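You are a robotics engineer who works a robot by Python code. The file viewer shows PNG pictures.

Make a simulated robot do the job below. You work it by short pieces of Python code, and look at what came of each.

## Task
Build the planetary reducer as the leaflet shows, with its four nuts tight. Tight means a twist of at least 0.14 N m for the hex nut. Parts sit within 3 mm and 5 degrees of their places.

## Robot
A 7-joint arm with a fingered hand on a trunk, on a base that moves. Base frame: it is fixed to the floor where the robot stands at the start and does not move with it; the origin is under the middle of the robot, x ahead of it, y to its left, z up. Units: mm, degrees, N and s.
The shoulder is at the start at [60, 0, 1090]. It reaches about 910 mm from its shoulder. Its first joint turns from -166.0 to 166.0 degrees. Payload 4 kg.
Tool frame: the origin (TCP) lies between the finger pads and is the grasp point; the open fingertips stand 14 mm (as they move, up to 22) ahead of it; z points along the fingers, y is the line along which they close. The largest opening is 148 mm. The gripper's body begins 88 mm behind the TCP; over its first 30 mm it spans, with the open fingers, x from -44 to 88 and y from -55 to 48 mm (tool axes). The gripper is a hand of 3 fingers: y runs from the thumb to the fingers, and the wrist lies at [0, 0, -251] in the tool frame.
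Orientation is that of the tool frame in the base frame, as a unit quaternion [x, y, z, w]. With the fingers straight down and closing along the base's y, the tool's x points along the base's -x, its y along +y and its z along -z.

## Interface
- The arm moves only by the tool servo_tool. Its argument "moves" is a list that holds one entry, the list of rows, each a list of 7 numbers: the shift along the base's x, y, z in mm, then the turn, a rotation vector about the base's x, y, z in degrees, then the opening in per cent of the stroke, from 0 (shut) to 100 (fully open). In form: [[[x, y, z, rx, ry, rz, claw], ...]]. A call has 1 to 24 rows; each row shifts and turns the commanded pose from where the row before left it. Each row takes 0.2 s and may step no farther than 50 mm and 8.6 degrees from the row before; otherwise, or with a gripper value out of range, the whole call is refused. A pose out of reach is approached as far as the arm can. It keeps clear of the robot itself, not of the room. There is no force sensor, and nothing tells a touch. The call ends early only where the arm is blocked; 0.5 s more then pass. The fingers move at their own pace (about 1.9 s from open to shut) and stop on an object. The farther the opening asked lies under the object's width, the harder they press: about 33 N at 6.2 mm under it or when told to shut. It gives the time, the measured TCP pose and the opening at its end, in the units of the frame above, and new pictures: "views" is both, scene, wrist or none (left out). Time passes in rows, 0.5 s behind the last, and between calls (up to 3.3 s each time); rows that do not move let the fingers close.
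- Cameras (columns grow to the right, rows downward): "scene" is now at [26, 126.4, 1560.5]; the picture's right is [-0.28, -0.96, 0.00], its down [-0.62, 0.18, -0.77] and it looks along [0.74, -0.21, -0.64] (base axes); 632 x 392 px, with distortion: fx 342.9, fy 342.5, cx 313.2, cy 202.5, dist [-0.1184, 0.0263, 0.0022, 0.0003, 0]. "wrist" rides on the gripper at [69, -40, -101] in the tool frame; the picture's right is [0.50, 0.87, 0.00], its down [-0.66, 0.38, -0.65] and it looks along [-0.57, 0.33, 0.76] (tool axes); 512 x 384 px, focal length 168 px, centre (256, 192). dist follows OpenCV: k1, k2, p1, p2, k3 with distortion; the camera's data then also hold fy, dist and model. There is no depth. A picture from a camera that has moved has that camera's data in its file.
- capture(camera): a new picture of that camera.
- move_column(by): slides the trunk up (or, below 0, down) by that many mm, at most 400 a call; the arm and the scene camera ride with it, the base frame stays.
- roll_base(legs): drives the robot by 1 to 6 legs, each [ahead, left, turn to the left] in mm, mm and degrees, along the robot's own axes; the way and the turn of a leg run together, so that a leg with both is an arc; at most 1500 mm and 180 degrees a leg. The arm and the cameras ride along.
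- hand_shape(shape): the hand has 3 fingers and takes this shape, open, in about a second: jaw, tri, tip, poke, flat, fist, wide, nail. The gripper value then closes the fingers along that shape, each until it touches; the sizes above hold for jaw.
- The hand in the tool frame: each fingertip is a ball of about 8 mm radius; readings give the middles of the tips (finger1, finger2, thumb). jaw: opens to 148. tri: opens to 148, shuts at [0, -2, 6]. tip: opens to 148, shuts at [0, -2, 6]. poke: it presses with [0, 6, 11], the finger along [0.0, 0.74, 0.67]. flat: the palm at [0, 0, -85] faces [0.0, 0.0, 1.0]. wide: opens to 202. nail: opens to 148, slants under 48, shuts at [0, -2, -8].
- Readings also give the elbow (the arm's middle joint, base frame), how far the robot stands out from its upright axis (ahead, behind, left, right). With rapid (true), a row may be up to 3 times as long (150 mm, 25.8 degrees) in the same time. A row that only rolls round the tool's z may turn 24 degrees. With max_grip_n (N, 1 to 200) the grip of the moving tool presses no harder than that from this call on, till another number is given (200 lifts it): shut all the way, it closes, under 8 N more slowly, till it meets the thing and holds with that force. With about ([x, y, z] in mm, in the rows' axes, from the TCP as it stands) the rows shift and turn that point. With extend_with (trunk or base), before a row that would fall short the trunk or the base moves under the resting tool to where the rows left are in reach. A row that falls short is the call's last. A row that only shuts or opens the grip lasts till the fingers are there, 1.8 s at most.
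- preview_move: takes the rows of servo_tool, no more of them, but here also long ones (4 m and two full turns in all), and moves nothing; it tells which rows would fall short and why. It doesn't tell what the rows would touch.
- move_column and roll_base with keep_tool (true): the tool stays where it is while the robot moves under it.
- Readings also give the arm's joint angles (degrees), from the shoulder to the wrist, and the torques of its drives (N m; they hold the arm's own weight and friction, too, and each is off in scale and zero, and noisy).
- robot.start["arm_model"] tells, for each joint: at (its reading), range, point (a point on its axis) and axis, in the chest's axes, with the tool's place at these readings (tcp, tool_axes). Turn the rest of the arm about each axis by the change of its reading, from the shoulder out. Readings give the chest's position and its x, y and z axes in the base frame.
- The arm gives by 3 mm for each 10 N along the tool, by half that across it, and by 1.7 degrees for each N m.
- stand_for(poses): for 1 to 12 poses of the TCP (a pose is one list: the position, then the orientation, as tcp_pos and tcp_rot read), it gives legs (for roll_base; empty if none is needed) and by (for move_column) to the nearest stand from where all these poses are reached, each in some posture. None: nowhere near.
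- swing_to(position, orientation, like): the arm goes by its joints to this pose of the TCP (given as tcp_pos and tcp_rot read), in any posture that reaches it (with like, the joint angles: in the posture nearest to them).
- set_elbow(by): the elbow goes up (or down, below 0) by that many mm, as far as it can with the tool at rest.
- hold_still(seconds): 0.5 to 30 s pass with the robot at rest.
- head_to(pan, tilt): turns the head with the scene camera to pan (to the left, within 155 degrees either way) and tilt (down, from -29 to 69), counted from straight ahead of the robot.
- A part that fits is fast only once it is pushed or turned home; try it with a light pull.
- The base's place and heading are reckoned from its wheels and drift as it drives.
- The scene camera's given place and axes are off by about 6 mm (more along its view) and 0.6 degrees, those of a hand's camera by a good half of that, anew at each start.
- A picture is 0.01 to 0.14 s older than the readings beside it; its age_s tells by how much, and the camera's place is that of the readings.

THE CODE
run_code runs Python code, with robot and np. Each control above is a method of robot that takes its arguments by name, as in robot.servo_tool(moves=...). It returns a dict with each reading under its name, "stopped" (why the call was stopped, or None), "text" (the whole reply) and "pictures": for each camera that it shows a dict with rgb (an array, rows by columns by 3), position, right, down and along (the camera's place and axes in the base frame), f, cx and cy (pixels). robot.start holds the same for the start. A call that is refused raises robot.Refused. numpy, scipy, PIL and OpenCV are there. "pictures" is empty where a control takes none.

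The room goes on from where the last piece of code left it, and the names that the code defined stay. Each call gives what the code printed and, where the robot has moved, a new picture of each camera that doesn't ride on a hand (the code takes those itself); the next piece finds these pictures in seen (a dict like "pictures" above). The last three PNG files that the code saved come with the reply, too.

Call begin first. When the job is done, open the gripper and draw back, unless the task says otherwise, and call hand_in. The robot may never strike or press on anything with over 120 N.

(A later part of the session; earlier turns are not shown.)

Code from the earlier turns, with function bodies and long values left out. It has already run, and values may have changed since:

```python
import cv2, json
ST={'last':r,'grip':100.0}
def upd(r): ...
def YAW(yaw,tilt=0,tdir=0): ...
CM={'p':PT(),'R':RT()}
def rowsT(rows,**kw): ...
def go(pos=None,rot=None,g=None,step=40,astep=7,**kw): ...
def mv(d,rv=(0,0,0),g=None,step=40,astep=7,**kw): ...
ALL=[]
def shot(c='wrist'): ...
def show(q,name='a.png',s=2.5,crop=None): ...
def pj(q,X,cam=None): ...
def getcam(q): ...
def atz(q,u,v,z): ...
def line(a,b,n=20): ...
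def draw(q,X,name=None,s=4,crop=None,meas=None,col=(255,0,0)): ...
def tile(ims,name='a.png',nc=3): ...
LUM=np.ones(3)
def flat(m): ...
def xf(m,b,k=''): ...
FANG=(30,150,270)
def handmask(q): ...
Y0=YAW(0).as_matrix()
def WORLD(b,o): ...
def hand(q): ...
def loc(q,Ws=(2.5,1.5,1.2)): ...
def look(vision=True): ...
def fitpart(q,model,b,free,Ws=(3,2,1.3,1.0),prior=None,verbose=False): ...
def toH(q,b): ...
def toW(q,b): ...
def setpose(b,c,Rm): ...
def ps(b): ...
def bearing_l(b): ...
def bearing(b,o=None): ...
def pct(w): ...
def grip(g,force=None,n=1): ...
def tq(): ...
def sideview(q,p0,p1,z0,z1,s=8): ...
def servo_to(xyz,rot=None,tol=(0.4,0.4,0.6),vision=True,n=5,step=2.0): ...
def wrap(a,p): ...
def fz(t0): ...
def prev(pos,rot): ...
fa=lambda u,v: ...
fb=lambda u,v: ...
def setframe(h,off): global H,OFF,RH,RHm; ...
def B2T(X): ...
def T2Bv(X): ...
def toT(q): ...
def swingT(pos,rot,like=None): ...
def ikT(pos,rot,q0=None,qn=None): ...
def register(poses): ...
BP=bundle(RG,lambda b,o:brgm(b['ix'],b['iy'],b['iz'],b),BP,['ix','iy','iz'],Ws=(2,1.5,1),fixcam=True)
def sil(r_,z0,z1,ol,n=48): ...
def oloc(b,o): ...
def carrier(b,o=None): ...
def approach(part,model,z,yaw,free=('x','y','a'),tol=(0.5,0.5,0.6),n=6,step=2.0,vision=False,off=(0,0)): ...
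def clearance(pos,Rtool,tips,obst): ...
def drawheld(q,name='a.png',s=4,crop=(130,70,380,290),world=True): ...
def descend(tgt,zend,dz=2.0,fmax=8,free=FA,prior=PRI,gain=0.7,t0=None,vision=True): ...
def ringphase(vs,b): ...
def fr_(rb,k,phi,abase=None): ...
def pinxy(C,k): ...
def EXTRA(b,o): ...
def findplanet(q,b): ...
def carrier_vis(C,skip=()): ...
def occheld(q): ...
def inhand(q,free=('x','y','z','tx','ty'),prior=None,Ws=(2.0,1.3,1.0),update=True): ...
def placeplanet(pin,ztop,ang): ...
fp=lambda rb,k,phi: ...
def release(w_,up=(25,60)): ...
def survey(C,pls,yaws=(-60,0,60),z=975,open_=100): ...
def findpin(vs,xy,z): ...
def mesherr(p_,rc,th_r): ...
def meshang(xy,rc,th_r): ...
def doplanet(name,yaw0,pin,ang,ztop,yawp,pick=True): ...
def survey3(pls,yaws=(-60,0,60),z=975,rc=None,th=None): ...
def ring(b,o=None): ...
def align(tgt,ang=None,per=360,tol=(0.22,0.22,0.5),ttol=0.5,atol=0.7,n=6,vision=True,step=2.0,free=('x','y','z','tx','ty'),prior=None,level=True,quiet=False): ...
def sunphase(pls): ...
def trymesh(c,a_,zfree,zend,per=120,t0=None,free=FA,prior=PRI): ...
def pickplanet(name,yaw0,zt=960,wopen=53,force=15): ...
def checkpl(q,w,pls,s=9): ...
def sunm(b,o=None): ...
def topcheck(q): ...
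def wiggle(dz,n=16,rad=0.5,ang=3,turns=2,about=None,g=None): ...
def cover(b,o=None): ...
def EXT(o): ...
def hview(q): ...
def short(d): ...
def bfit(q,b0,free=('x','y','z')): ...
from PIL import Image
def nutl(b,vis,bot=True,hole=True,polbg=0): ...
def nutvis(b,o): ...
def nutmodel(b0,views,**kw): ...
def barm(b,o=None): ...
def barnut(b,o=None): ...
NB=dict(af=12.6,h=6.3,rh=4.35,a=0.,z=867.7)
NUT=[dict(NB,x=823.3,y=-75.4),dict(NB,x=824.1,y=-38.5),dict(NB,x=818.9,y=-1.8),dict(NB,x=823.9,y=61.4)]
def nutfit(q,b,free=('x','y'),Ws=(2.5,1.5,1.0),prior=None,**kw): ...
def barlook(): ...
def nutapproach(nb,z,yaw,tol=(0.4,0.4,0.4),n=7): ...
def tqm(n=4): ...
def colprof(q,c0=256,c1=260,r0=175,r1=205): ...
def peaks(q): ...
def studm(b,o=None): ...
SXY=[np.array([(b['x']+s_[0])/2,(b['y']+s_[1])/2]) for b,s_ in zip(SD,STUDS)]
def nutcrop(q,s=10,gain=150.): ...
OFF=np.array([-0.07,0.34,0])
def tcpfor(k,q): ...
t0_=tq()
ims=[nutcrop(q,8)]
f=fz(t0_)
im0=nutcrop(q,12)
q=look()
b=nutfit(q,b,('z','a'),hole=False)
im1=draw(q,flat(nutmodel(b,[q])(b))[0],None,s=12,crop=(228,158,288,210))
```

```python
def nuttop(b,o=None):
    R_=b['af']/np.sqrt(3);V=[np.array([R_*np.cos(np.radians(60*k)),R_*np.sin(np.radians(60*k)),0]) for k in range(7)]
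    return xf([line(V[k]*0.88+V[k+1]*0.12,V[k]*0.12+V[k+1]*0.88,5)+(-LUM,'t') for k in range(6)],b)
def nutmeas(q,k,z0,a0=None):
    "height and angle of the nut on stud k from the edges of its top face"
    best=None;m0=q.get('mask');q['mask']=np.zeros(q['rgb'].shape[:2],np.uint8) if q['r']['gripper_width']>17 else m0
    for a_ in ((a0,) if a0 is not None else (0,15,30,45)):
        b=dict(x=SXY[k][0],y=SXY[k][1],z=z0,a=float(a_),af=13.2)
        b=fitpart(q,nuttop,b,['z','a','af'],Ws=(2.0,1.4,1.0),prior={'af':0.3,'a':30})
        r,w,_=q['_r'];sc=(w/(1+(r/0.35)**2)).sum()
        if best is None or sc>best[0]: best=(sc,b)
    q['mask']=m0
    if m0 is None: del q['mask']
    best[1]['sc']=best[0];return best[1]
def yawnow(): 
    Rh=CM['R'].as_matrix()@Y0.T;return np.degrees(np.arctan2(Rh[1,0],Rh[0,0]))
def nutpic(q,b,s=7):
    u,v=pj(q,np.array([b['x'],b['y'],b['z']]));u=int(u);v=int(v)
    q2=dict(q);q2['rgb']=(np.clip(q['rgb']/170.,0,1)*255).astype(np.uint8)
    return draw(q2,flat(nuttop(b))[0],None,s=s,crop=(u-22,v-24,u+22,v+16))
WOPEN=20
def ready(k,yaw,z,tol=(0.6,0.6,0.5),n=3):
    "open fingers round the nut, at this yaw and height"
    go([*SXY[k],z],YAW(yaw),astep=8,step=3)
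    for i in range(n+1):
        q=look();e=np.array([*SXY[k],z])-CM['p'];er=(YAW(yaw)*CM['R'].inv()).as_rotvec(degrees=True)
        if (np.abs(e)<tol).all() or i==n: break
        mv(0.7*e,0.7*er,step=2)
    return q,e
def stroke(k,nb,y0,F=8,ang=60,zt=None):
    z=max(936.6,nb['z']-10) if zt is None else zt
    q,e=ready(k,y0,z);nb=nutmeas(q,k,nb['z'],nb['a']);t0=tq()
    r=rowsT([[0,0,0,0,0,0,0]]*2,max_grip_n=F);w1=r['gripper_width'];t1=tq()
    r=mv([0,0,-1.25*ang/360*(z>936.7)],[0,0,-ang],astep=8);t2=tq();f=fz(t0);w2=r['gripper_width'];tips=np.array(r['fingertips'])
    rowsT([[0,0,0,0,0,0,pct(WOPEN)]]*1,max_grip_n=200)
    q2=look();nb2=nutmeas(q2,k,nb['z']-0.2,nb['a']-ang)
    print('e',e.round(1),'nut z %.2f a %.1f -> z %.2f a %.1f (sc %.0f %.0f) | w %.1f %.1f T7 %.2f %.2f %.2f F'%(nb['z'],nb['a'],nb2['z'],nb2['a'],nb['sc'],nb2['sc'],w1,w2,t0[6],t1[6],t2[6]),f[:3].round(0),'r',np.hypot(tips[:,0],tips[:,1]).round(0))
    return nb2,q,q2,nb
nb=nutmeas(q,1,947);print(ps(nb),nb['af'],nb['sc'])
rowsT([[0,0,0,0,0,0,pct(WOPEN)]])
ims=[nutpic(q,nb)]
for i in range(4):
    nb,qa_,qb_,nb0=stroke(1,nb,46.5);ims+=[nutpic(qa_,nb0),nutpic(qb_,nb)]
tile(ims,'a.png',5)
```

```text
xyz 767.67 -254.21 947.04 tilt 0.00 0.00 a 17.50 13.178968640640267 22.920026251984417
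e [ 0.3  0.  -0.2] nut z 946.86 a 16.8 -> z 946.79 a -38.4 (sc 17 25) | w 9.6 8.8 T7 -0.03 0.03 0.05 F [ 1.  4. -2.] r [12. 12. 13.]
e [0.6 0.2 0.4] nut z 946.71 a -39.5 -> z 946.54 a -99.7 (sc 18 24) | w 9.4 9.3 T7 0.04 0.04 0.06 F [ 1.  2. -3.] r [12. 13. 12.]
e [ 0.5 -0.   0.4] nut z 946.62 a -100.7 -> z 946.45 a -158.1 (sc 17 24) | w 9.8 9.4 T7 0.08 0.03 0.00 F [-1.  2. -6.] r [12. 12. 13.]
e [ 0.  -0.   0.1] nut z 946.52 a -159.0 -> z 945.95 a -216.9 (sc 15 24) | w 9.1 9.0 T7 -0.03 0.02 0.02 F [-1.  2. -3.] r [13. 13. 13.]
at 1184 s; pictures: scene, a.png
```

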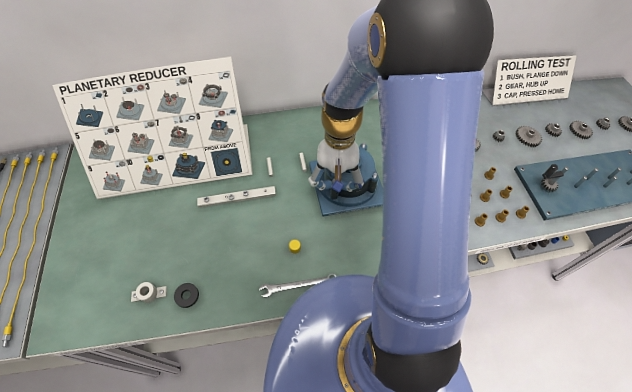

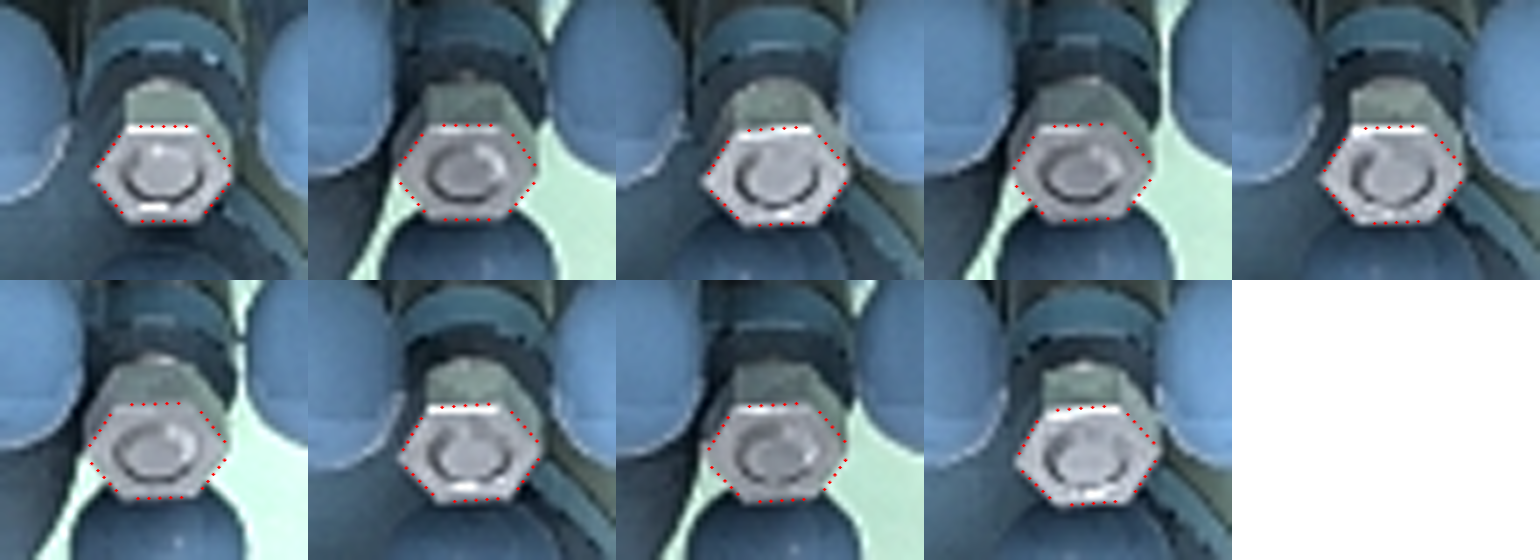

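```python
import time;t_=time.time()
ims=[]
for i in range(12):
    nb,qa_,qb_,nb0=stroke(1,nb,46.5);ims+=[nutpic(qb_,nb)]
    if abs(nb['a']-nb0['a']+60)>15: break
tile(ims,'a.png',6);print(time.time()-t_)
```

```text
e [0.  0.4 0.5] nut z 946.10 a -221.5 -> z 945.70 a -277.5 (sc 16 20) | w 9.7 9.1 T7 0.03 0.01 0.03 F [-1.  3. -3.] r [13. 13. 12.]
e [-0.3 -0.2 -0.1] nut z 945.92 a -280.0 -> z 945.75 a -339.7 (sc 15 25) | w 9.6 9.2 T7 0.01 0.02 0.03 F [ 1.  3. -0.] r [12. 11. 12.]
e [-0.2  0.1  0. ] nut z 945.80 a -342.2 -> z 945.45 a -399.1 (sc 15 25) | w 10.5 9.0 T7 0.03 0.03 0.04 F [-1.  4. -2.] r [13. 12. 11.]
e [-0.5  0.2  1.1] nut z 945.44 a -400.0 -> z 945.28 a -458.4 (sc 16 26) | w 10.5 9.8 T7 0.05 -0.01 0.05 F [-1.  1. -4.] r [13. 12. 12.]
e [-0.3  0.   0.1] nut z 945.34 a -459.0 -> z 945.06 a -519.7 (sc 13 24) | w 10.2 9.5 T7 0.03 0.02 0.02 F [-1.  2.  1.] r [13. 12. 12.]
e [-0.1 -0.2 -0.4] nut z 945.00 a -520.7 -> z 944.71 a -580.1 (sc 13 26) | w 9.8 9.4 T7 0.05 -0.01 -0.01 F [-1.  2.  0.] r [13. 13. 12.]
e [ 0.  -0.3  0.6] nut z 944.84 a -579.4 -> z 944.62 a -638.3 (sc 15 25) | w 10.0 9.9 T7 0.04 0.04 -0.02 F [-0.  2. -1.] r [12. 13. 11.]
e [-0.4 -0.9  0.3] nut z 944.48 a -639.3 -> z 944.41 a -700.2 (sc 14 28) | w 10.4 10.0 T7 0.03 -0.01 0.04 F [-1. -0.  3.] r [12. 12. 12.]
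e [ 0.2 -0.   0.3] nut z 944.34 a -701.4 -> z 943.97 a -760.7 (sc 14 21) | w 10.2 9.3 T7 0.02 -0.03 0.05 F [3. 5. 1.] r [12. 13. 12.]
e [-0.8  0.1  0.7] nut z 944.30 a -761.4 -> z 943.93 a -819.7 (sc 13 27) | w 10.7 10.6 T7 0.05 -0.04 0.06 F [0. 1. 0.] r [13. 12. 12.]
e [ 0.2 -0.1 -0.2] nut z 944.23 a -819.4 -> z 943.47 a -882.3 (sc 14 25) | w 9.2 9.2 T7 -0.01 0.00 -0.06 F [1. 4. 3.] r [12. 12. 12.]
e [-0.4  0.6  0.4] nut z 943.65 a -883.9 -> z 943.43 a -940.5 (sc 15 24) | w 8.7 9.4 T7 0.06 0.03 0.05 F [-1.  2.  0.] r [14. 12. 11.]
372.6193296909332
at 1273 s; pictures: scene, a.png
```

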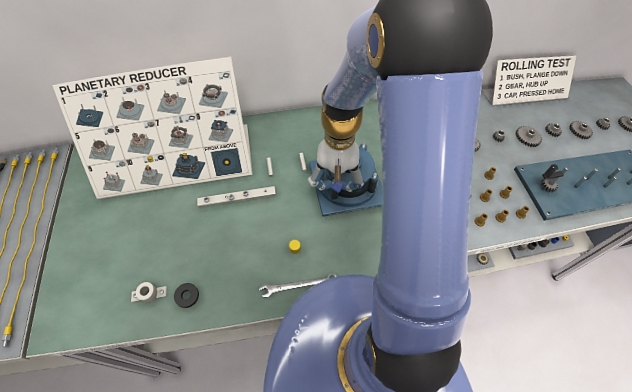

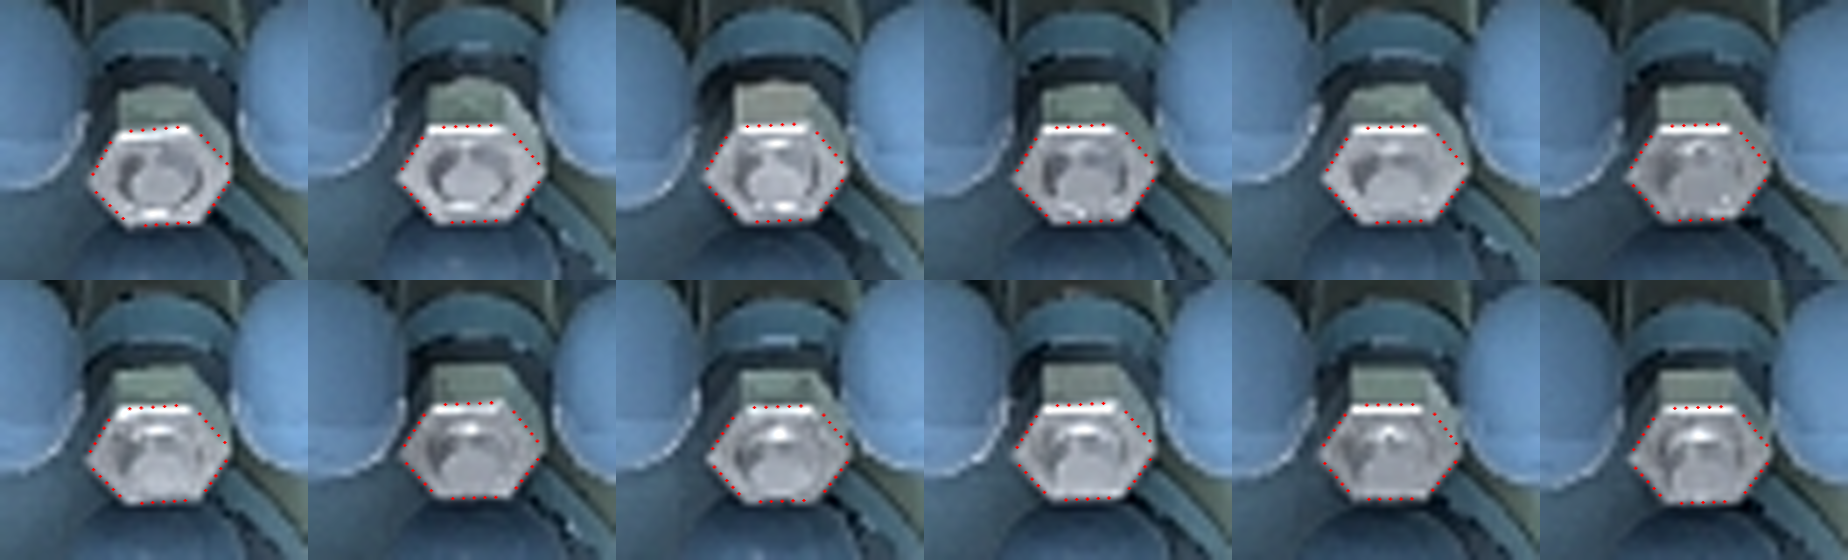

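```python
ims=[]
for i in range(10):
    nb,qa_,qb_,nb0=stroke(1,nb,46.5,zt=936.3);ims+=[nutpic(qb_,nb)]
    if abs(nb['a']-nb0['a']+60)>10 or nb['sc']<17 or nb['z']<941.6: break
tile(ims,'a.png',5)
```

```text
e [ 0.   0.6 -0.3] nut z 943.67 a -940.4 -> z 943.38 a -999.4 (sc 13 23) | w 10.3 10.7 T7 0.02 0.05 -0.02 F [ 2.  2. -1.] r [11. 12. 13.]
e [ 0.3 -0.7  0.4] nut z 943.48 a -998.7 -> z 942.89 a -1063.6 (sc 13 24) | w 9.8 8.4 T7 0.01 0.00 0.08 F [1. 1. 2.] r [11. 12. 11.]
e [-0.3  0.5  0.4] nut z 943.20 a -1063.4 -> z 942.85 a -1121.5 (sc 13 24) | w 8.4 9.2 T7 0.04 0.05 0.02 F [2. 4. 0.] r [13. 12. 12.]
e [ 0.3 -0.3 -0. ] nut z 943.10 a -1123.8 -> z 942.58 a -1181.6 (sc 13 21) | w 9.8 9.8 T7 -0.04 -0.02 -0.03 F [1. 1. 0.] r [12. 12. 12.]
e [0.3 0.4 0.5] nut z 942.96 a -1183.2 -> z 942.35 a -1241.8 (sc 13 21) | w 8.9 9.0 T7 0.00 0.04 0.01 F [-1.  2.  4.] r [11. 12. 12.]
e [ 0.4 -0.2  0.3] nut z 942.99 a -1243.7 -> z 942.20 a -1302.8 (sc 13 20) | w 9.0 8.8 T7 0.04 0.05 0.02 F [-1.  3. -0.] r [12. 13. 13.]
e [0.4 0.2 0.1] nut z 942.79 a -1302.6 -> z 942.20 a -1363.4 (sc 12 17) | w 9.6 8.8 T7 0.07 -0.02 0.01 F [0. 4. 4.] r [12. 12. 11.]
e [-0.3  0.  -0.5] nut z 942.22 a -1361.6 -> z 941.87 a -1422.9 (sc 10 19) | w 7.9 7.9 T7 0.04 -0.06 0.02 F [4. 1. 3.] r [12. 11. 12.]
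e [ 0.2 -0.5  0.4] nut z 941.88 a -1421.4 -> z 942.09 a -1479.5 (sc 11 16) | w 9.8 9.2 T7 0.08 0.02 0.06 F [-2.  2.  2.] r [11. 12. 12.]
at 1338 s; pictures: scene, a.png
```

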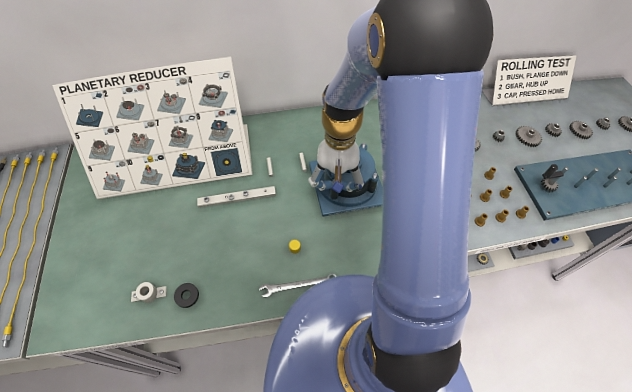

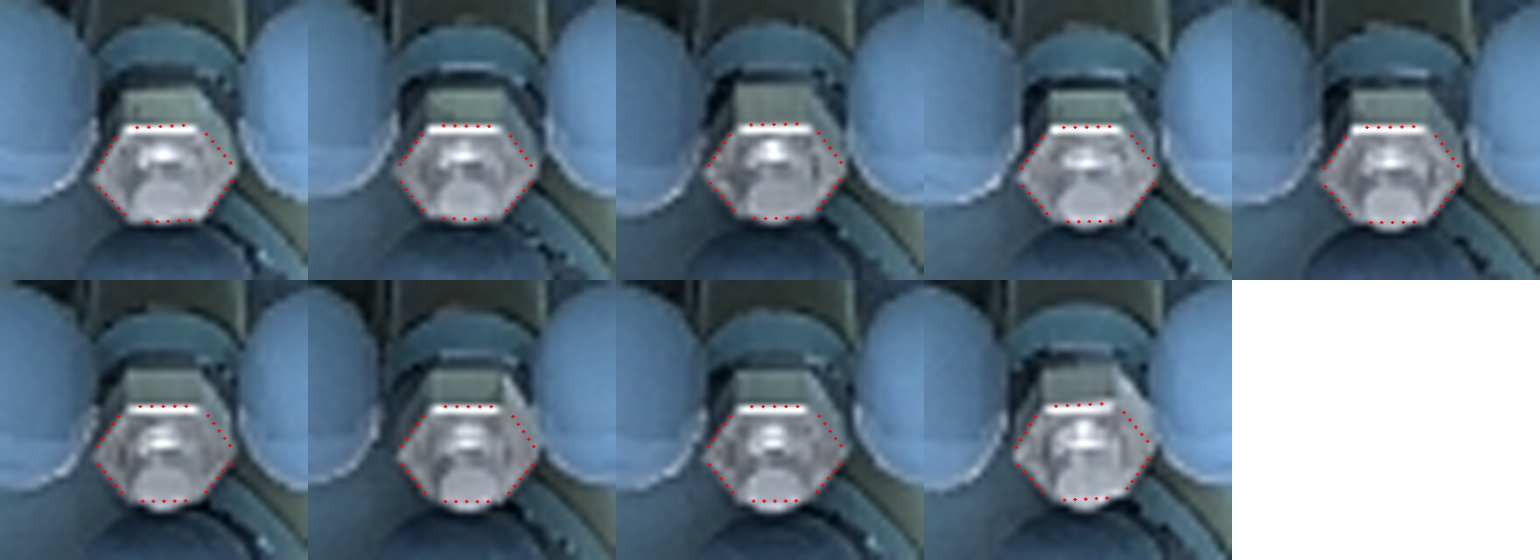

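```python
def nutmeas(q,k,z0,a0=None):
    "height and angle of the nut on stud k from the edges of its top face"
    best=None;m0=q.get('mask');q['mask']=np.zeros(q['rgb'].shape[:2],np.uint8) if q['r']['gripper_width']>17 else m0
    q['occ']=[(SXY[k][0],SXY[k][1],4.3,z0+0.3,947.8)] if z0<945 else None
    for a_ in (a0 if isinstance(a0,(tuple,list)) else (a0,) if a0 is not None else (0,15,30,45)):
        b=dict(x=SXY[k][0],y=SXY[k][1],z=z0,a=float(a_),af=13.2)
        b=fitpart(q,nuttop,b,['z','a','af'],Ws=(2.0,1.4,1.0),prior={'af':0.15,'a':30})
        r,w,_=q['_r'];sc=(w/(1+(r/0.35)**2)).sum()
        if best is None or sc>best[0]: best=(sc,b)
    q['mask']=m0;q['occ']=None
    if m0 is None: del q['mask']
    best[1]['sc']=best[0];return best[1]
def tqa(n=6):
    return np.array([upd(robot.hold_still(seconds=0.5))['joint torques'] for i in range(n)])
t_=time.time()
q,e=ready(1,36.5,936.3);n0=nutmeas(q,1,942);print(e,ps(n0),n0['sc'])
y0=n0['a']+30;y0=y0+60*np.round((46.5-y0)/60);print(y0)
q,e=ready(1,min(y0,48),936.3);n0=nutmeas(q,1,942,n0['a']);print(e,ps(n0),n0['sc'])
T=tqa(8);print('open',T[:,6],T[:,6].mean(),T.std(0),time.time()-t_)
grip(0,10,2);T=tqa(8);print('closed',T[:,6],T[:,6].mean());qc_=look()
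mv([0,0,0],[0,0,-20],astep=5);T=tqa(8);print('turned',T[:,6],T[:,6].mean());qd_=look();print(yawnow(),qd_['r']['fingertips'])
rowsT([[0,0,0,0,0,0,pct(WOPEN)]],max_grip_n=200);T=tqa(8);print('open',T[:,6],T[:,6].mean())
q2=look();n1=nutmeas(q2,1,942,(n0['a'],n0['a']-10,n0['a']-20));print(ps(n1),n1['sc'],yawnow())
tile([nutpic(q,n0,10),nutpic(qc_,n0,10),nutpic(qd_,n1,10),nutpic(q2,n1,10)],'a.png',4);print(time.time()-t_)
```

```text
[0.09 0.46 0.12] xyz 767.67 -254.21 941.96 tilt 0.00 0.00 a 20.53 9.399688982270806
50.52560213565376
[ 0.11 -0.14  0.  ] xyz 767.67 -254.21 942.00 tilt 0.00 0.00 a 18.48 11.066197876131012
open [ 0.01  0.02  0.03 -0.01  0.05 -0.03  0.01  0.  ] 0.01 [0.14 0.15 0.08 0.09 0.02 0.02 0.02] 22.167526245117188
grip 9.1 [[10.2, 6.0, -8.3], [-11.5, 5.6, -9.2], [-0.6, -11.6, -9.1]]
closed [0.02 0.03 0.02 0.05 0.02 0.03 0.03 0.  ] 0.025
turned [0.03 0.08 0.06 0.06 0.07 0.07 0.03 0.1 ] 0.0625
28.13599694116601 [[10.4, 6.3, -8.6], [-10.9, 6.9, -8.8], [0.2, -10.5, -7.8]]
open [-0.04  0.04  0.    0.    0.02  0.    0.04 -0.01] 0.00625
xyz 767.67 -254.21 942.37 tilt 0.00 0.00 a 2.43 11.405723369146752 28.040225527301033
102.10146141052246
at 1363 s; pictures: scene, a.png
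```

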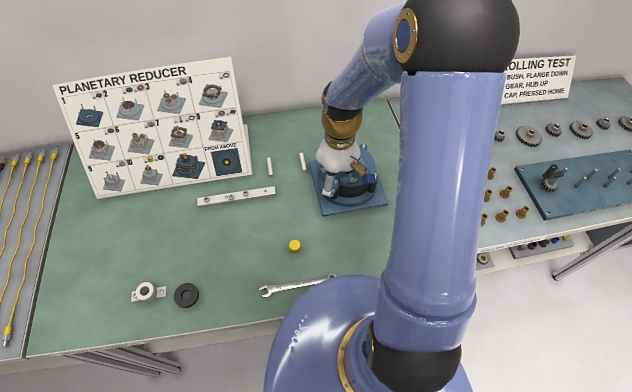

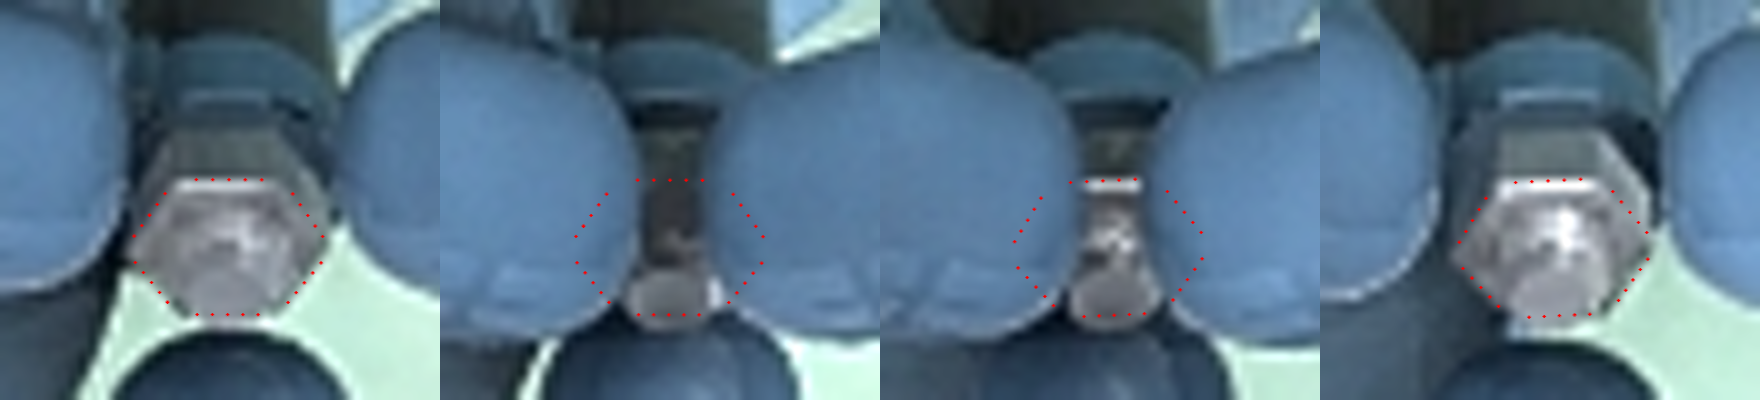

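```python
T0=0.008
def torquestroke(k,nb,y0,F,yend,step=10,tmax=0.30,zt=936.3,n=4):
    q,e=ready(k,y0,zt,tol=(0.5,0.5,0.4));n0=nutmeas(q,k,942,nb['a']);t0=tq();print('e',e.round(1),ps(n0))
    r=grip(0,F,2);T=tqa(n);print(' closed T7 %.3f'%(T[:,6].mean()-T0),'F',fz(t0)[:3].round(0))
    y=y0;tmx=0
    while y>yend+0.5:
        d=min(step,y-yend);r=mv([0,0,0],[0,0,-d],astep=5);y-=d
        T=np.vstack([tqa(n-1),r['joint torques']]);t7=T[:,6].mean()-T0;tips=np.array(ST['last']['fingertips']);tmx=max(tmx,t7)
        print(' yaw %.0f T7 %.3f w %.1f'%(y,t7,r['gripper_width']),'F',fz(t0)[:3].round(0),'r',np.hypot(tips[:,0],tips[:,1]).round(0),'z',tips[:,2],'ang',np.array([wrap(a_-f_,360) for a_,f_ in zip(np.degrees(np.arctan2(tips[:,1],tips[:,0])),FANG)]).round(0))
        if t7>tmax: break
    qd_=look()
    rowsT([[0,0,0,0,0,0,pct(WOPEN)]],max_grip_n=200)
    q2=look();d=y0-y;n1=nutmeas(q2,k,942,(n0['a'],n0['a']-d/2,n0['a']-d));print(' hand turned',d,'nut turned %.1f'%(n0['a']-n1['a']),ps(n1),'sc %.0f'%n1['sc'])
    return n1,tmx,[nutpic(q,n0,10),nutpic(qd_,n1,10),nutpic(q2,n1,10)]
n1,tm,ims=torquestroke(1,n1,32,15,-13)
tile(ims,'a.png',3)
```

```text
e [-0.1  0.8 -0.8] xyz 767.67 -254.21 942.42 tilt 0.00 0.00 a 0.60
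grip 8.1 [[9.7, 6.2, -7.5], [-10.8, 6.0, -8.5], [0.1, -10.8, -9.2]]
 closed T7 -0.013 F [1. 0. 3.]
 yaw 22 T7 0.034 w 8.0 F [-0. -0.  1.] r [11. 12. 11.] z [-9.  -8.5 -9.2] ang [-0.  1.  1.]
 yaw 12 T7 0.057 w 7.9 F [ 4. -1.  1.] r [11. 12. 11.] z [-7.9 -8.5 -9.2] ang [-0.  1.  1.]
 yaw 2 T7 0.065 w 7.8 F [0. 0. 1.] r [11. 12. 11.] z [-7.9 -8.5 -9.2] ang [-0.  1.  1.]
 yaw -8 T7 0.177 w 7.8 F [1. 1. 1.] r [11. 12. 11.] z [-7.9 -8.5 -8.4] ang [-0.  1. -4.]
 yaw -13 T7 0.209 w 7.8 F [1. 1. 1.] r [12. 13. 11.] z [-8.5 -7.7 -8.4] ang [-7. -3. -4.]
 hand turned 45 nut turned 41.3 xyz 767.67 -254.21 942.12 tilt 0.00 0.00 a -40.69 sc 12
at 1381 s; pictures: scene, a.png
```

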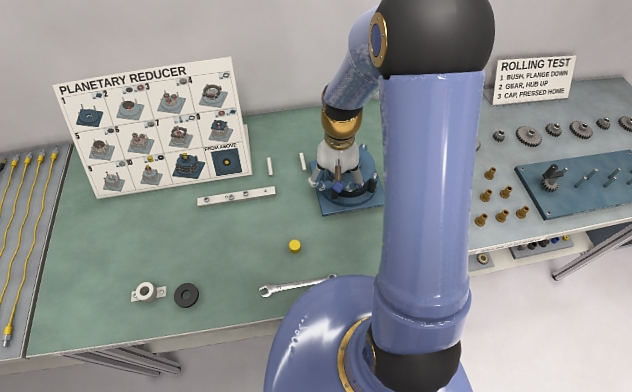

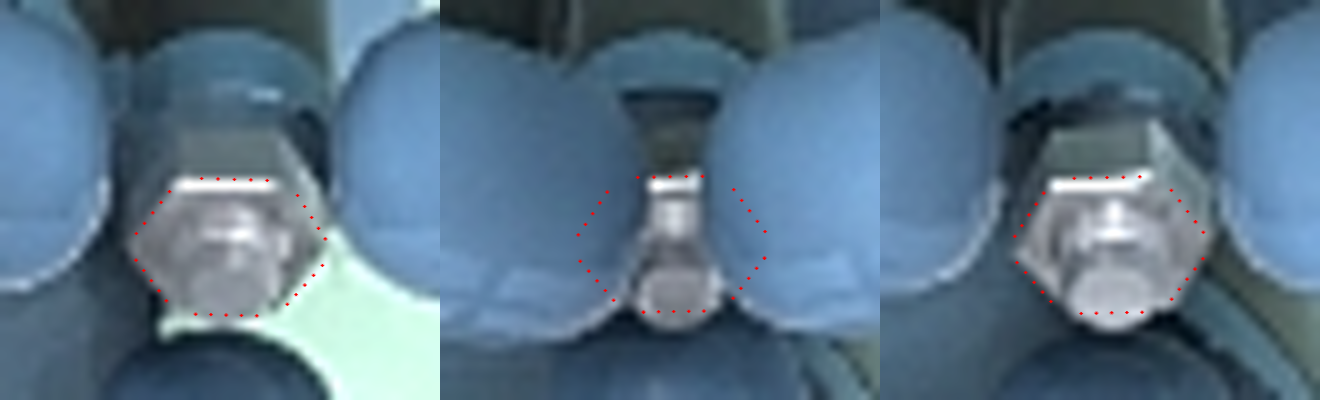

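```python
n1,tm,ims=torquestroke(1,n1,48,22,6,step=6,tmax=0.31)
tile(ims,'a.png',3)
```

```text
e [-0.4  0.2 -0.3] xyz 767.67 -254.21 942.22 tilt 0.00 0.00 a -36.82
grip 9.0 [[11.2, 6.1, -7.7], [-10.6, 6.2, -7.8], [-0.3, -11.8, -8.4]]
 closed T7 0.100 F [-1.  0.  2.]
 yaw 42 T7 0.209 w 8.1 F [-0.  3.  1.] r [12. 12. 12.] z [-8.4 -8.2 -8. ] ang [-8. -2. -1.]
 yaw 36 T7 0.225 w 8.2 F [ 0. -0.  2.] r [12. 12. 12.] z [-7.9 -8.2 -8. ] ang [-6. -2. -1.]
 yaw 30 T7 0.200 w 8.2 F [-2.  1.  4.] r [13. 11. 12.] z [-7.9 -7.3 -8. ] ang [ 1.  1. -1.]
 yaw 24 T7 0.160 w 8.1 F [1. 0. 4.] r [13. 11. 12.] z [-7.7 -7.3 -8. ] ang [ 1.  1. -1.]
 yaw 18 T7 0.105 w 8.1 F [ 1. -0.  4.] r [13. 11. 12.] z [-7.5 -7.3 -8. ] ang [-2.  1. -1.]
 yaw 12 T7 0.047 w 8.2 F [1. 0. 6.] r [13. 11. 12.] z [-7.5 -7.3 -8. ] ang [-2.  1. -1.]
 yaw 6 T7 -0.013 w 8.4 F [2. 1. 3.] r [12. 11. 12.] z [-7.6 -7.3 -8. ] ang [-9.  1. -1.]
 hand turned 42 nut turned -2.8 xyz 767.67 -254.21 941.84 tilt 0.00 0.00 a -34.02 sc 17
at 1406 s; pictures: scene, a.png
```

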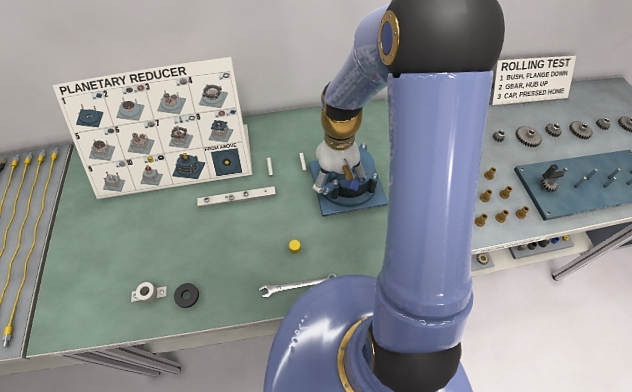

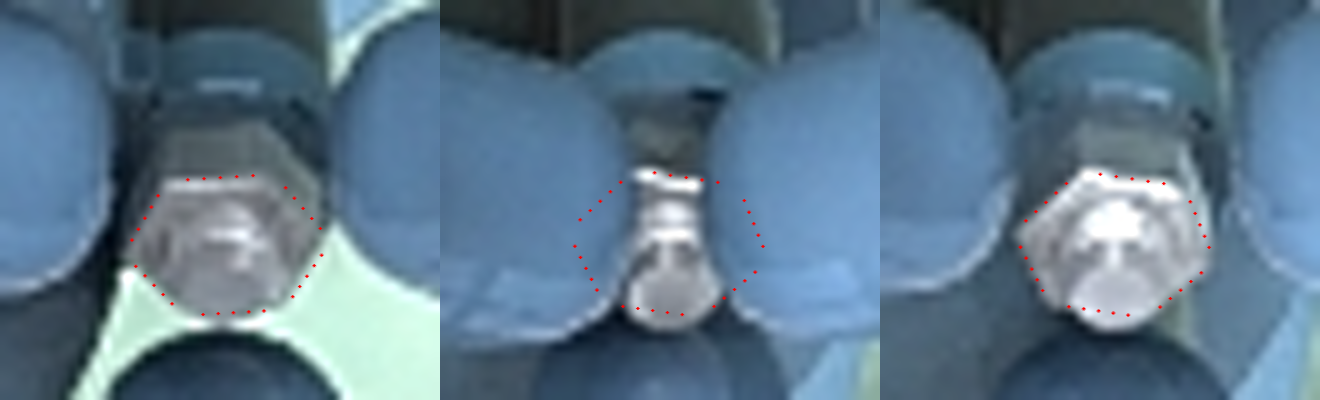

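```python
n1['a']=-35.5+60
n1,tm,ims=torquestroke(1,n1,-5.5+60-8,200,-5.5+60-8-20,step=4,tmax=0.36,zt=936.0)
tile(ims,'a.png',3)
```

```text
e [-0.  -0.3 -0.1] xyz 767.67 -254.21 941.98 tilt 0.00 0.00 a 20.51
grip 8.7 [[10.1, 6.1, -7.9], [-10.5, 6.2, -7.9], [0.2, -12.5, -8.1]]
 closed T7 0.072 F [-1. -0.  2.]
 yaw 42 T7 0.234 w 7.0 F [ 2. -4.  2.] r [13. 12. 13.] z [-7.6 -7.9 -8.1] ang [ 0. -5.  1.]
 yaw 38 T7 0.317 w 6.9 F [ 2. -1.  4.] r [12. 13. 13.] z [-7.9 -7.4 -8.1] ang [ 1. -9.  1.]
 yaw 34 T7 0.315 w 6.9 F [ 1. -1.  5.] r [12. 13. 13.] z [-8.  -7.4 -8.1] ang [-1. -9.  1.]
 yaw 30 T7 0.322 w 7.2 F [2. 0. 5.] r [14. 12. 13.] z [-8.2 -7.2 -8.1] ang [17. -8.  1.]
 yaw 26 T7 0.234 w 6.8 F [ 2. -1.  6.] r [12. 12. 13.] z [-8.4 -7.2 -8.2] ang [ 8. -8.  1.]
 hand turned 20.0 nut turned -4.8 xyz 767.67 -254.21 942.11 tilt 0.00 0.00 a 25.27 sc 16
at 1424 s; pictures: scene, a.png
```

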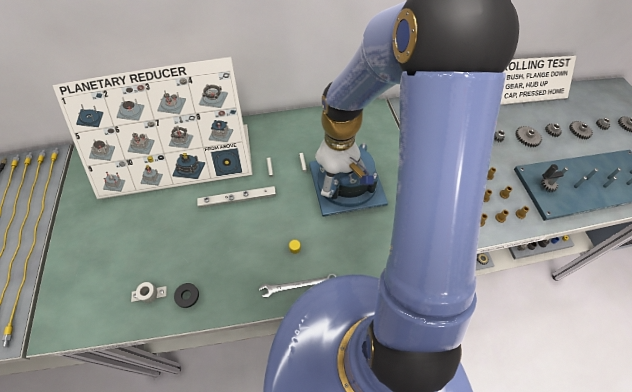

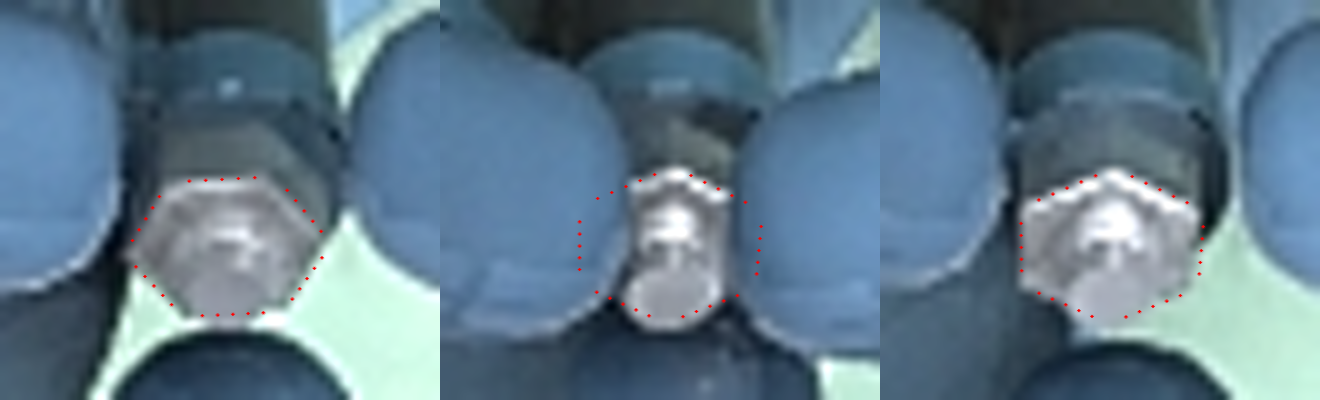

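```python
def leave(z=1003):
    mv([0,0,10],step=4);q=look();go([CM['p'][0],CM['p'][1],z],step=12);return q
def picknut(i,yaw):
    nb=NUT[i]
    go([nb['x']-10,min(nb['y'],-130),1003],YAW(yaw),step=30,astep=8)
    go([nb['x'],nb['y'],920],YAW(yaw),step=25)
    go([nb['x'],nb['y'],877],YAW(yaw),step=12)
    q,b=nutapproach(nb,873,yaw,tol=(0.7,0.7,1),n=3)
    t0=tqa(2).mean(0)
    q,b=nutapproach(nb,863.6,yaw,tol=(0.6,0.6,0.8),n=4)
    for k in range(6):
        f=fz(t0);print('  z',CM['p'][2].round(2),f[:3].round(1))
        if f[2]>3 or CM['p'][2]<860.8: break
        e=(np.array([b['x'],b['y']])-CM['p'][:2])*0.5
        mv([e[0],e[1],-0.8]);q=barlook();b=nutfit(q,nb,polbg=1)
    im0=draw(q,flat(nutmodel(b,[q])(b))[0],None,s=10,crop=(228,158,288,210));print('  off',(CM['p'][:2]-[b['x'],b['y']]).round(2))
    grip(0,5,2);q=barlook();b=nutfit(q,b,('x','y','a'));print(ps(toH(q,b)),fz(t0)[:3].round(1));im1=nutcrop(q)
    mv([0,0,9],step=3);q=barlook();im2=nutcrop(q);print(q['r']['fingertips'],q['r']['gripper_width'],fz(t0)[:3].round(1))
    Image.fromarray(np.hstack([im0,im1,im2])).save('a.png');return q
qL=leave();NFIN={1:nutmeas(qL,1,942,25)};print(ps(NFIN[1]))
q=picknut(1,30)
```

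```text
xyz 767.67 -254.21 941.89 tilt 0.00 0.00 a 26.11
   0 [ 1.59  1.15 -3.72] [ 0.25 -0.24  0.22] nut 824.00 -38.25
   1 [-1.02 -0.42  0.91] [-0.19 -0.18 -0.25] nut 824.12 -38.56
   2 [-1.08 -0.91 -0.8 ] [-0.17  0.31 -0.29] nut 824.09 -38.42
   3 [ 0.1  -0.28 -0.35] [ 0.28 -0.29  0.22] nut 824.09 -38.43
   0 [-0.01 -0.26 -9.66] [ 0.22 -0.29  0.21] nut 824.01 -38.34
   1 [-1.36  0.15 -0.79] [-0.21  0.28  0.23] nut 824.22 -38.25
   2 [-0.25 -0.26  0.95] [ 0.05 -0.08 -0.12] nut 824.20 -38.49
   3 [-0.13 -0.2  -0.07] [ 0.08 -0.02 -0.07] nut 824.27 -38.32
  z 863.67 [ 0.1 -0.3 -0.6]
  z 863.23 [-0.3  0.5 -0.1]
  z 861.96 [-0.2  0.1  0.2]
  z 861.85 [-1.8 -0.9  1.3]
  z 861.44 [-0.8 -0.4  0.5]
  z 860.73 [1.4 0.8 1. ]
  off [-0.55 -0.04]
grip 10.2 [[10.6, 6.1, -7.6], [-10.6, 6.8, -8.5], [-0.1, -13.2, -7.2]]
xyz -0.24 5.56 6.82 tilt 0.01 -0.02 a -29.77 [-1.8 -0.   2.2]
[[9.9, 6.5, -8.9], [-10.7, 6.0, -9.3], [-0.5, -13.2, -8.5]] 10.8 [-0.4  0.2 -0.5]
at 1441 s; pictures: scene, a.png
```

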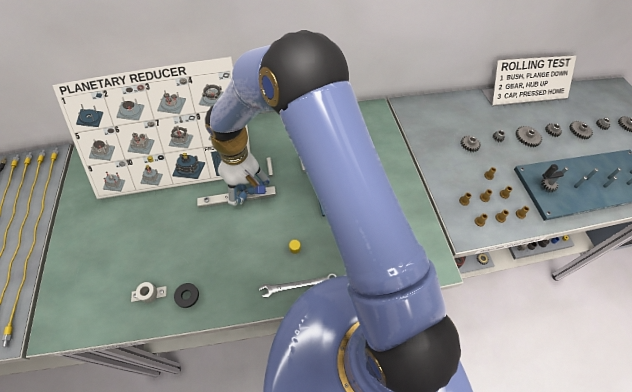

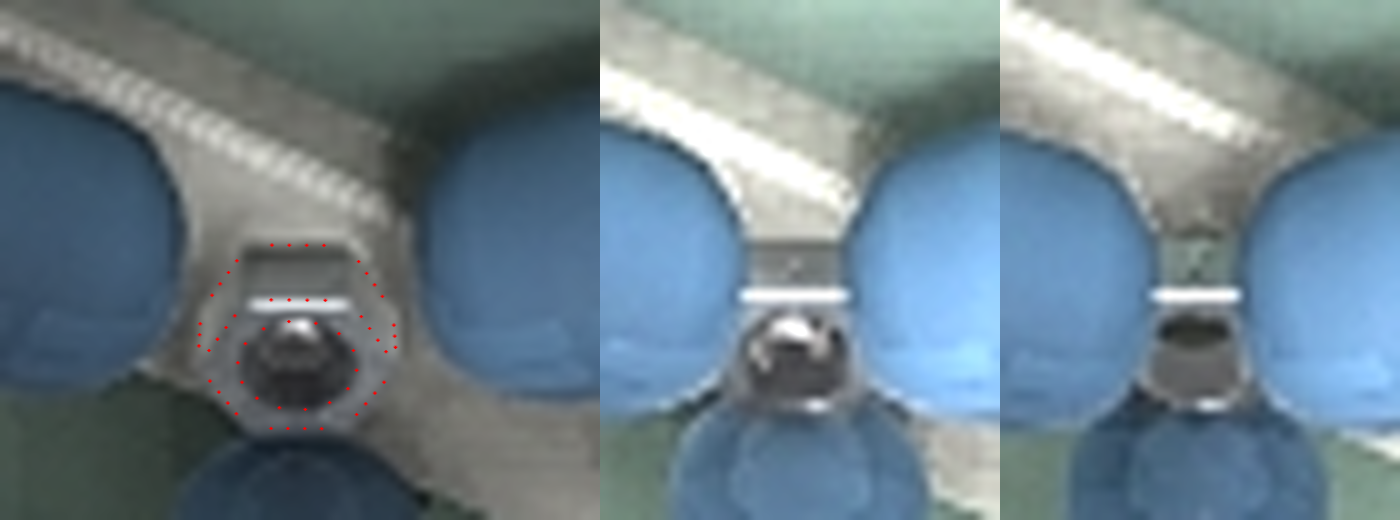

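```python
def carrynut(k,y0):
    mv([0,0,24],step=8);go([CM['p'][0],CM['p'][1],1005],step=14)
    go([*SXY[k],1005],YAW(y0),step=18,astep=7)
    go([*SXY[k],975],YAW(y0),step=8);q=look()
    q=servo_to([*SXY[k],958],YAW(y0),tol=(0.6,0.6,1.2),n=3);print(CM['p'],q['sd'],q['D'],q['r']['text'].split('\n')[9]);return q
def placenut(k,y0,ztop):
    zc=946.6+6.5-ztop   # TCP height at which the nut's underside meets the stud's top
    q=look();q=servo_to([*tcpfor(k,q),zc+2],YAW(y0),tol=(0.35,0.35,0.9),n=6,step=1.5);print(CM['p'],tcpfor(k,q))
    t0=tqa(2).mean(0);ims=[nutcrop(q,6)]
    for i in range(14):
        e=(tcpfor(k,q)-CM['p'][:2])*0.5
        mv([e[0],e[1],-1.0],step=0.6);q=look();f=fz(t0);ims.append(nutcrop(q,6))
        print((CM['p'][:2]-tcpfor(k,q)).round(2),'nut top ~%.1f'%(CM['p'][2]+ztop),f[:3].round(1),q['r']['gripper_width'])
        if f[2]>2.8 or CM['p'][2]+ztop<945.5: break
    tile(ims,'b.png',8);return q,t0
OFF=np.array([-0.15,0.15,0])
Y0S={k:y for k,y in ((1,46.5),(3,-13.8),(0,-43.3),(2,16.2))}
q=carrynut(3,Y0S[3])
draw(q,flat(WORLD(BP,getcam(q)[0]))[0],'a.png',s=3,crop=(0,0,512,330));
Image.fromarray(nutcrop(q,12)).save('b.png')
```

```text
[ 865.59 -347.75  958.66] [0.07 0.07 0.11 0.04 0.05 0.05] [ 0.43 -0.07  0.29 -0.03  0.01 -0.  ] joints allow a turn about the tool's z of: [270.0, -160.0]
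at 1452 s; pictures: scene, a.png, b.png
```

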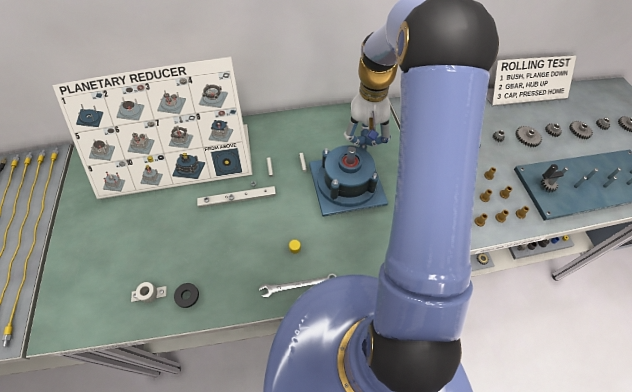

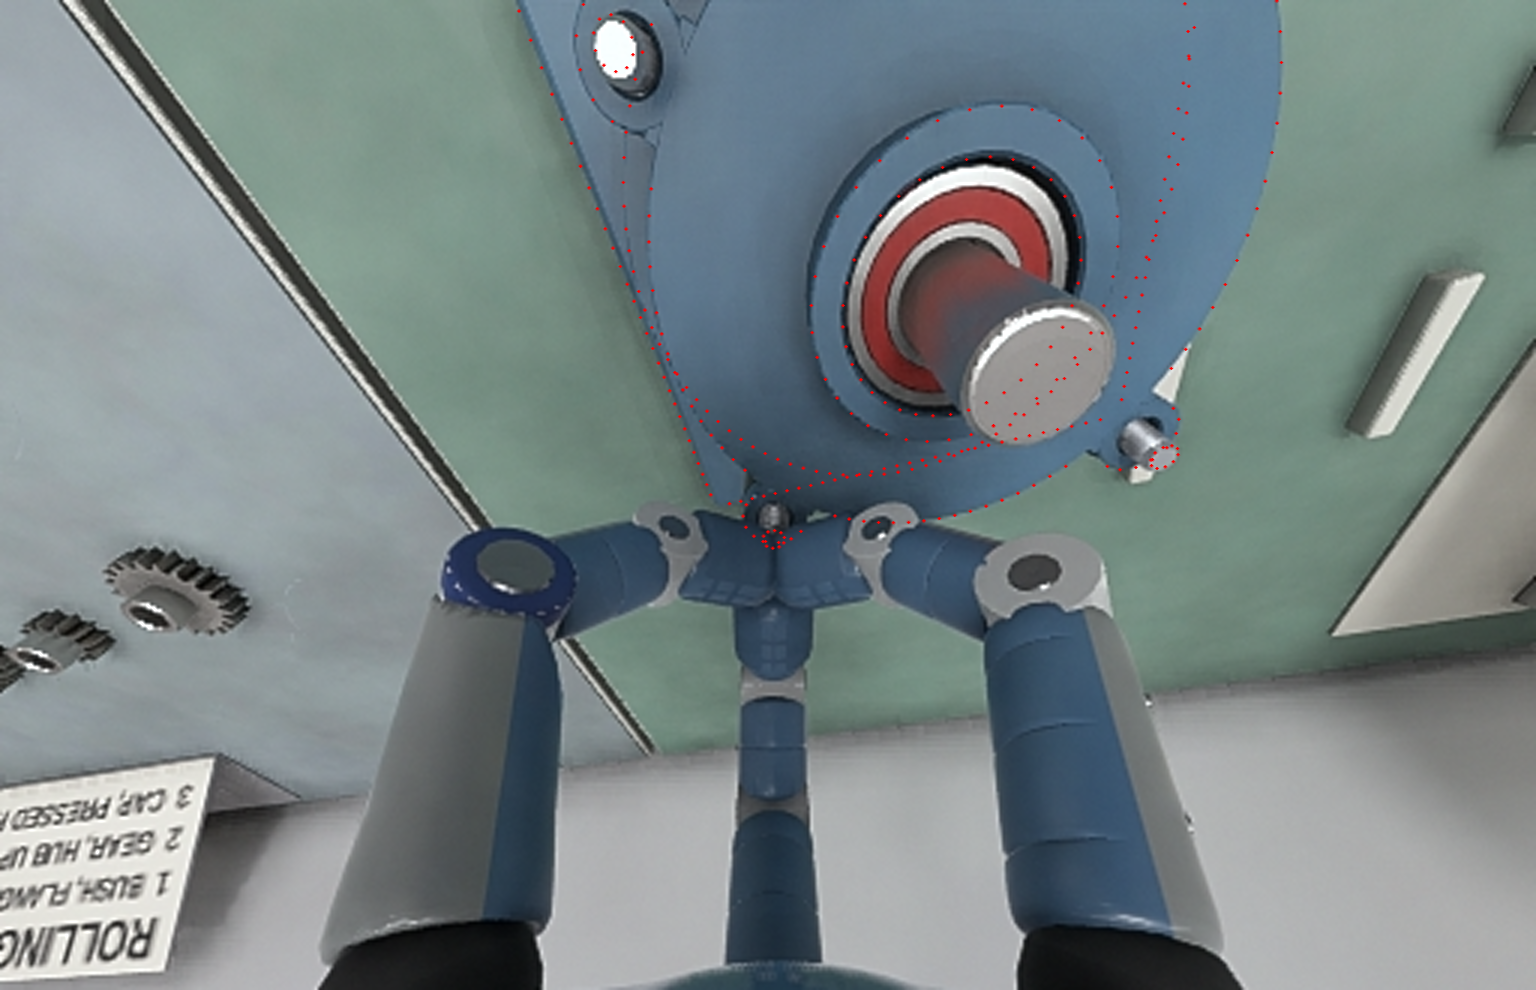

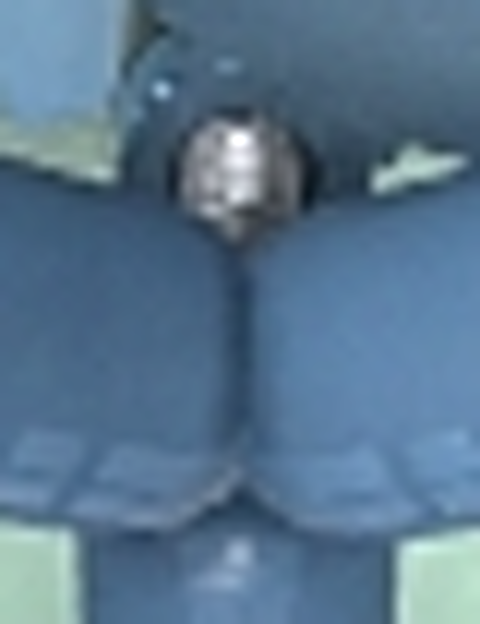

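```python
for q_ in ALL[-7:]: print(q_['r']['clock'],q_['r']['gripper_width'],q_['r']['fingertips'])
s=shot('scene')
im0=cv2.resize(s['rgb'][150:220,190:310],None,fx=10,fy=10,interpolation=cv2.INTER_CUBIC)
print(atz(s,254,185,853))
go([*SXY[3],1005],YAW(-13.8),g=pct(30),step=12)
go([830,-130,1005],YAW(0),step=30)
go([835,-60,915],YAW(0),step=20)
q=barlook();print(CM['p'])
Image.fromarray(im0).save('a.png');show(q,'b.png',s=6,crop=(120,110,400,280))
```

```text
1439.9 10.2 [[10.6, 6.1, -7.6], [-10.6, 6.8, -8.5], [-0.1, -13.2, -7.2]]
1441.0 10.8 [[9.9, 6.5, -8.9], [-10.7, 6.0, -9.3], [-0.5, -13.2, -8.5]]
1449.3 0.1 [[6.3, 3.8, -6.8], [-5.7, 4.2, -8.8], [0.3, -7.1, -7.4]]
1449.3 0.1 [[6.3, 3.8, -6.8], [-5.7, 4.2, -8.8], [0.3, -7.1, -7.4]]
1451.3 0.1 [[6.3, 3.8, -6.8], [-5.7, 4.2, -8.8], [0.3, -7.1, -7.4]]
1451.9 0.1 [[6.3, 3.8, -6.8], [-5.7, 4.2, -8.8], [0.3, -7.1, -7.4]]
1452.5 0.1 [[6.3, 3.8, -6.8], [-5.7, 4.2, -8.8], [0.3, -7.1, -7.4]]
[859.65 -53.76 853.  ]
[835.9  -59.41 913.49]
at 1457 s; pictures: scene, a.png, b.png
```

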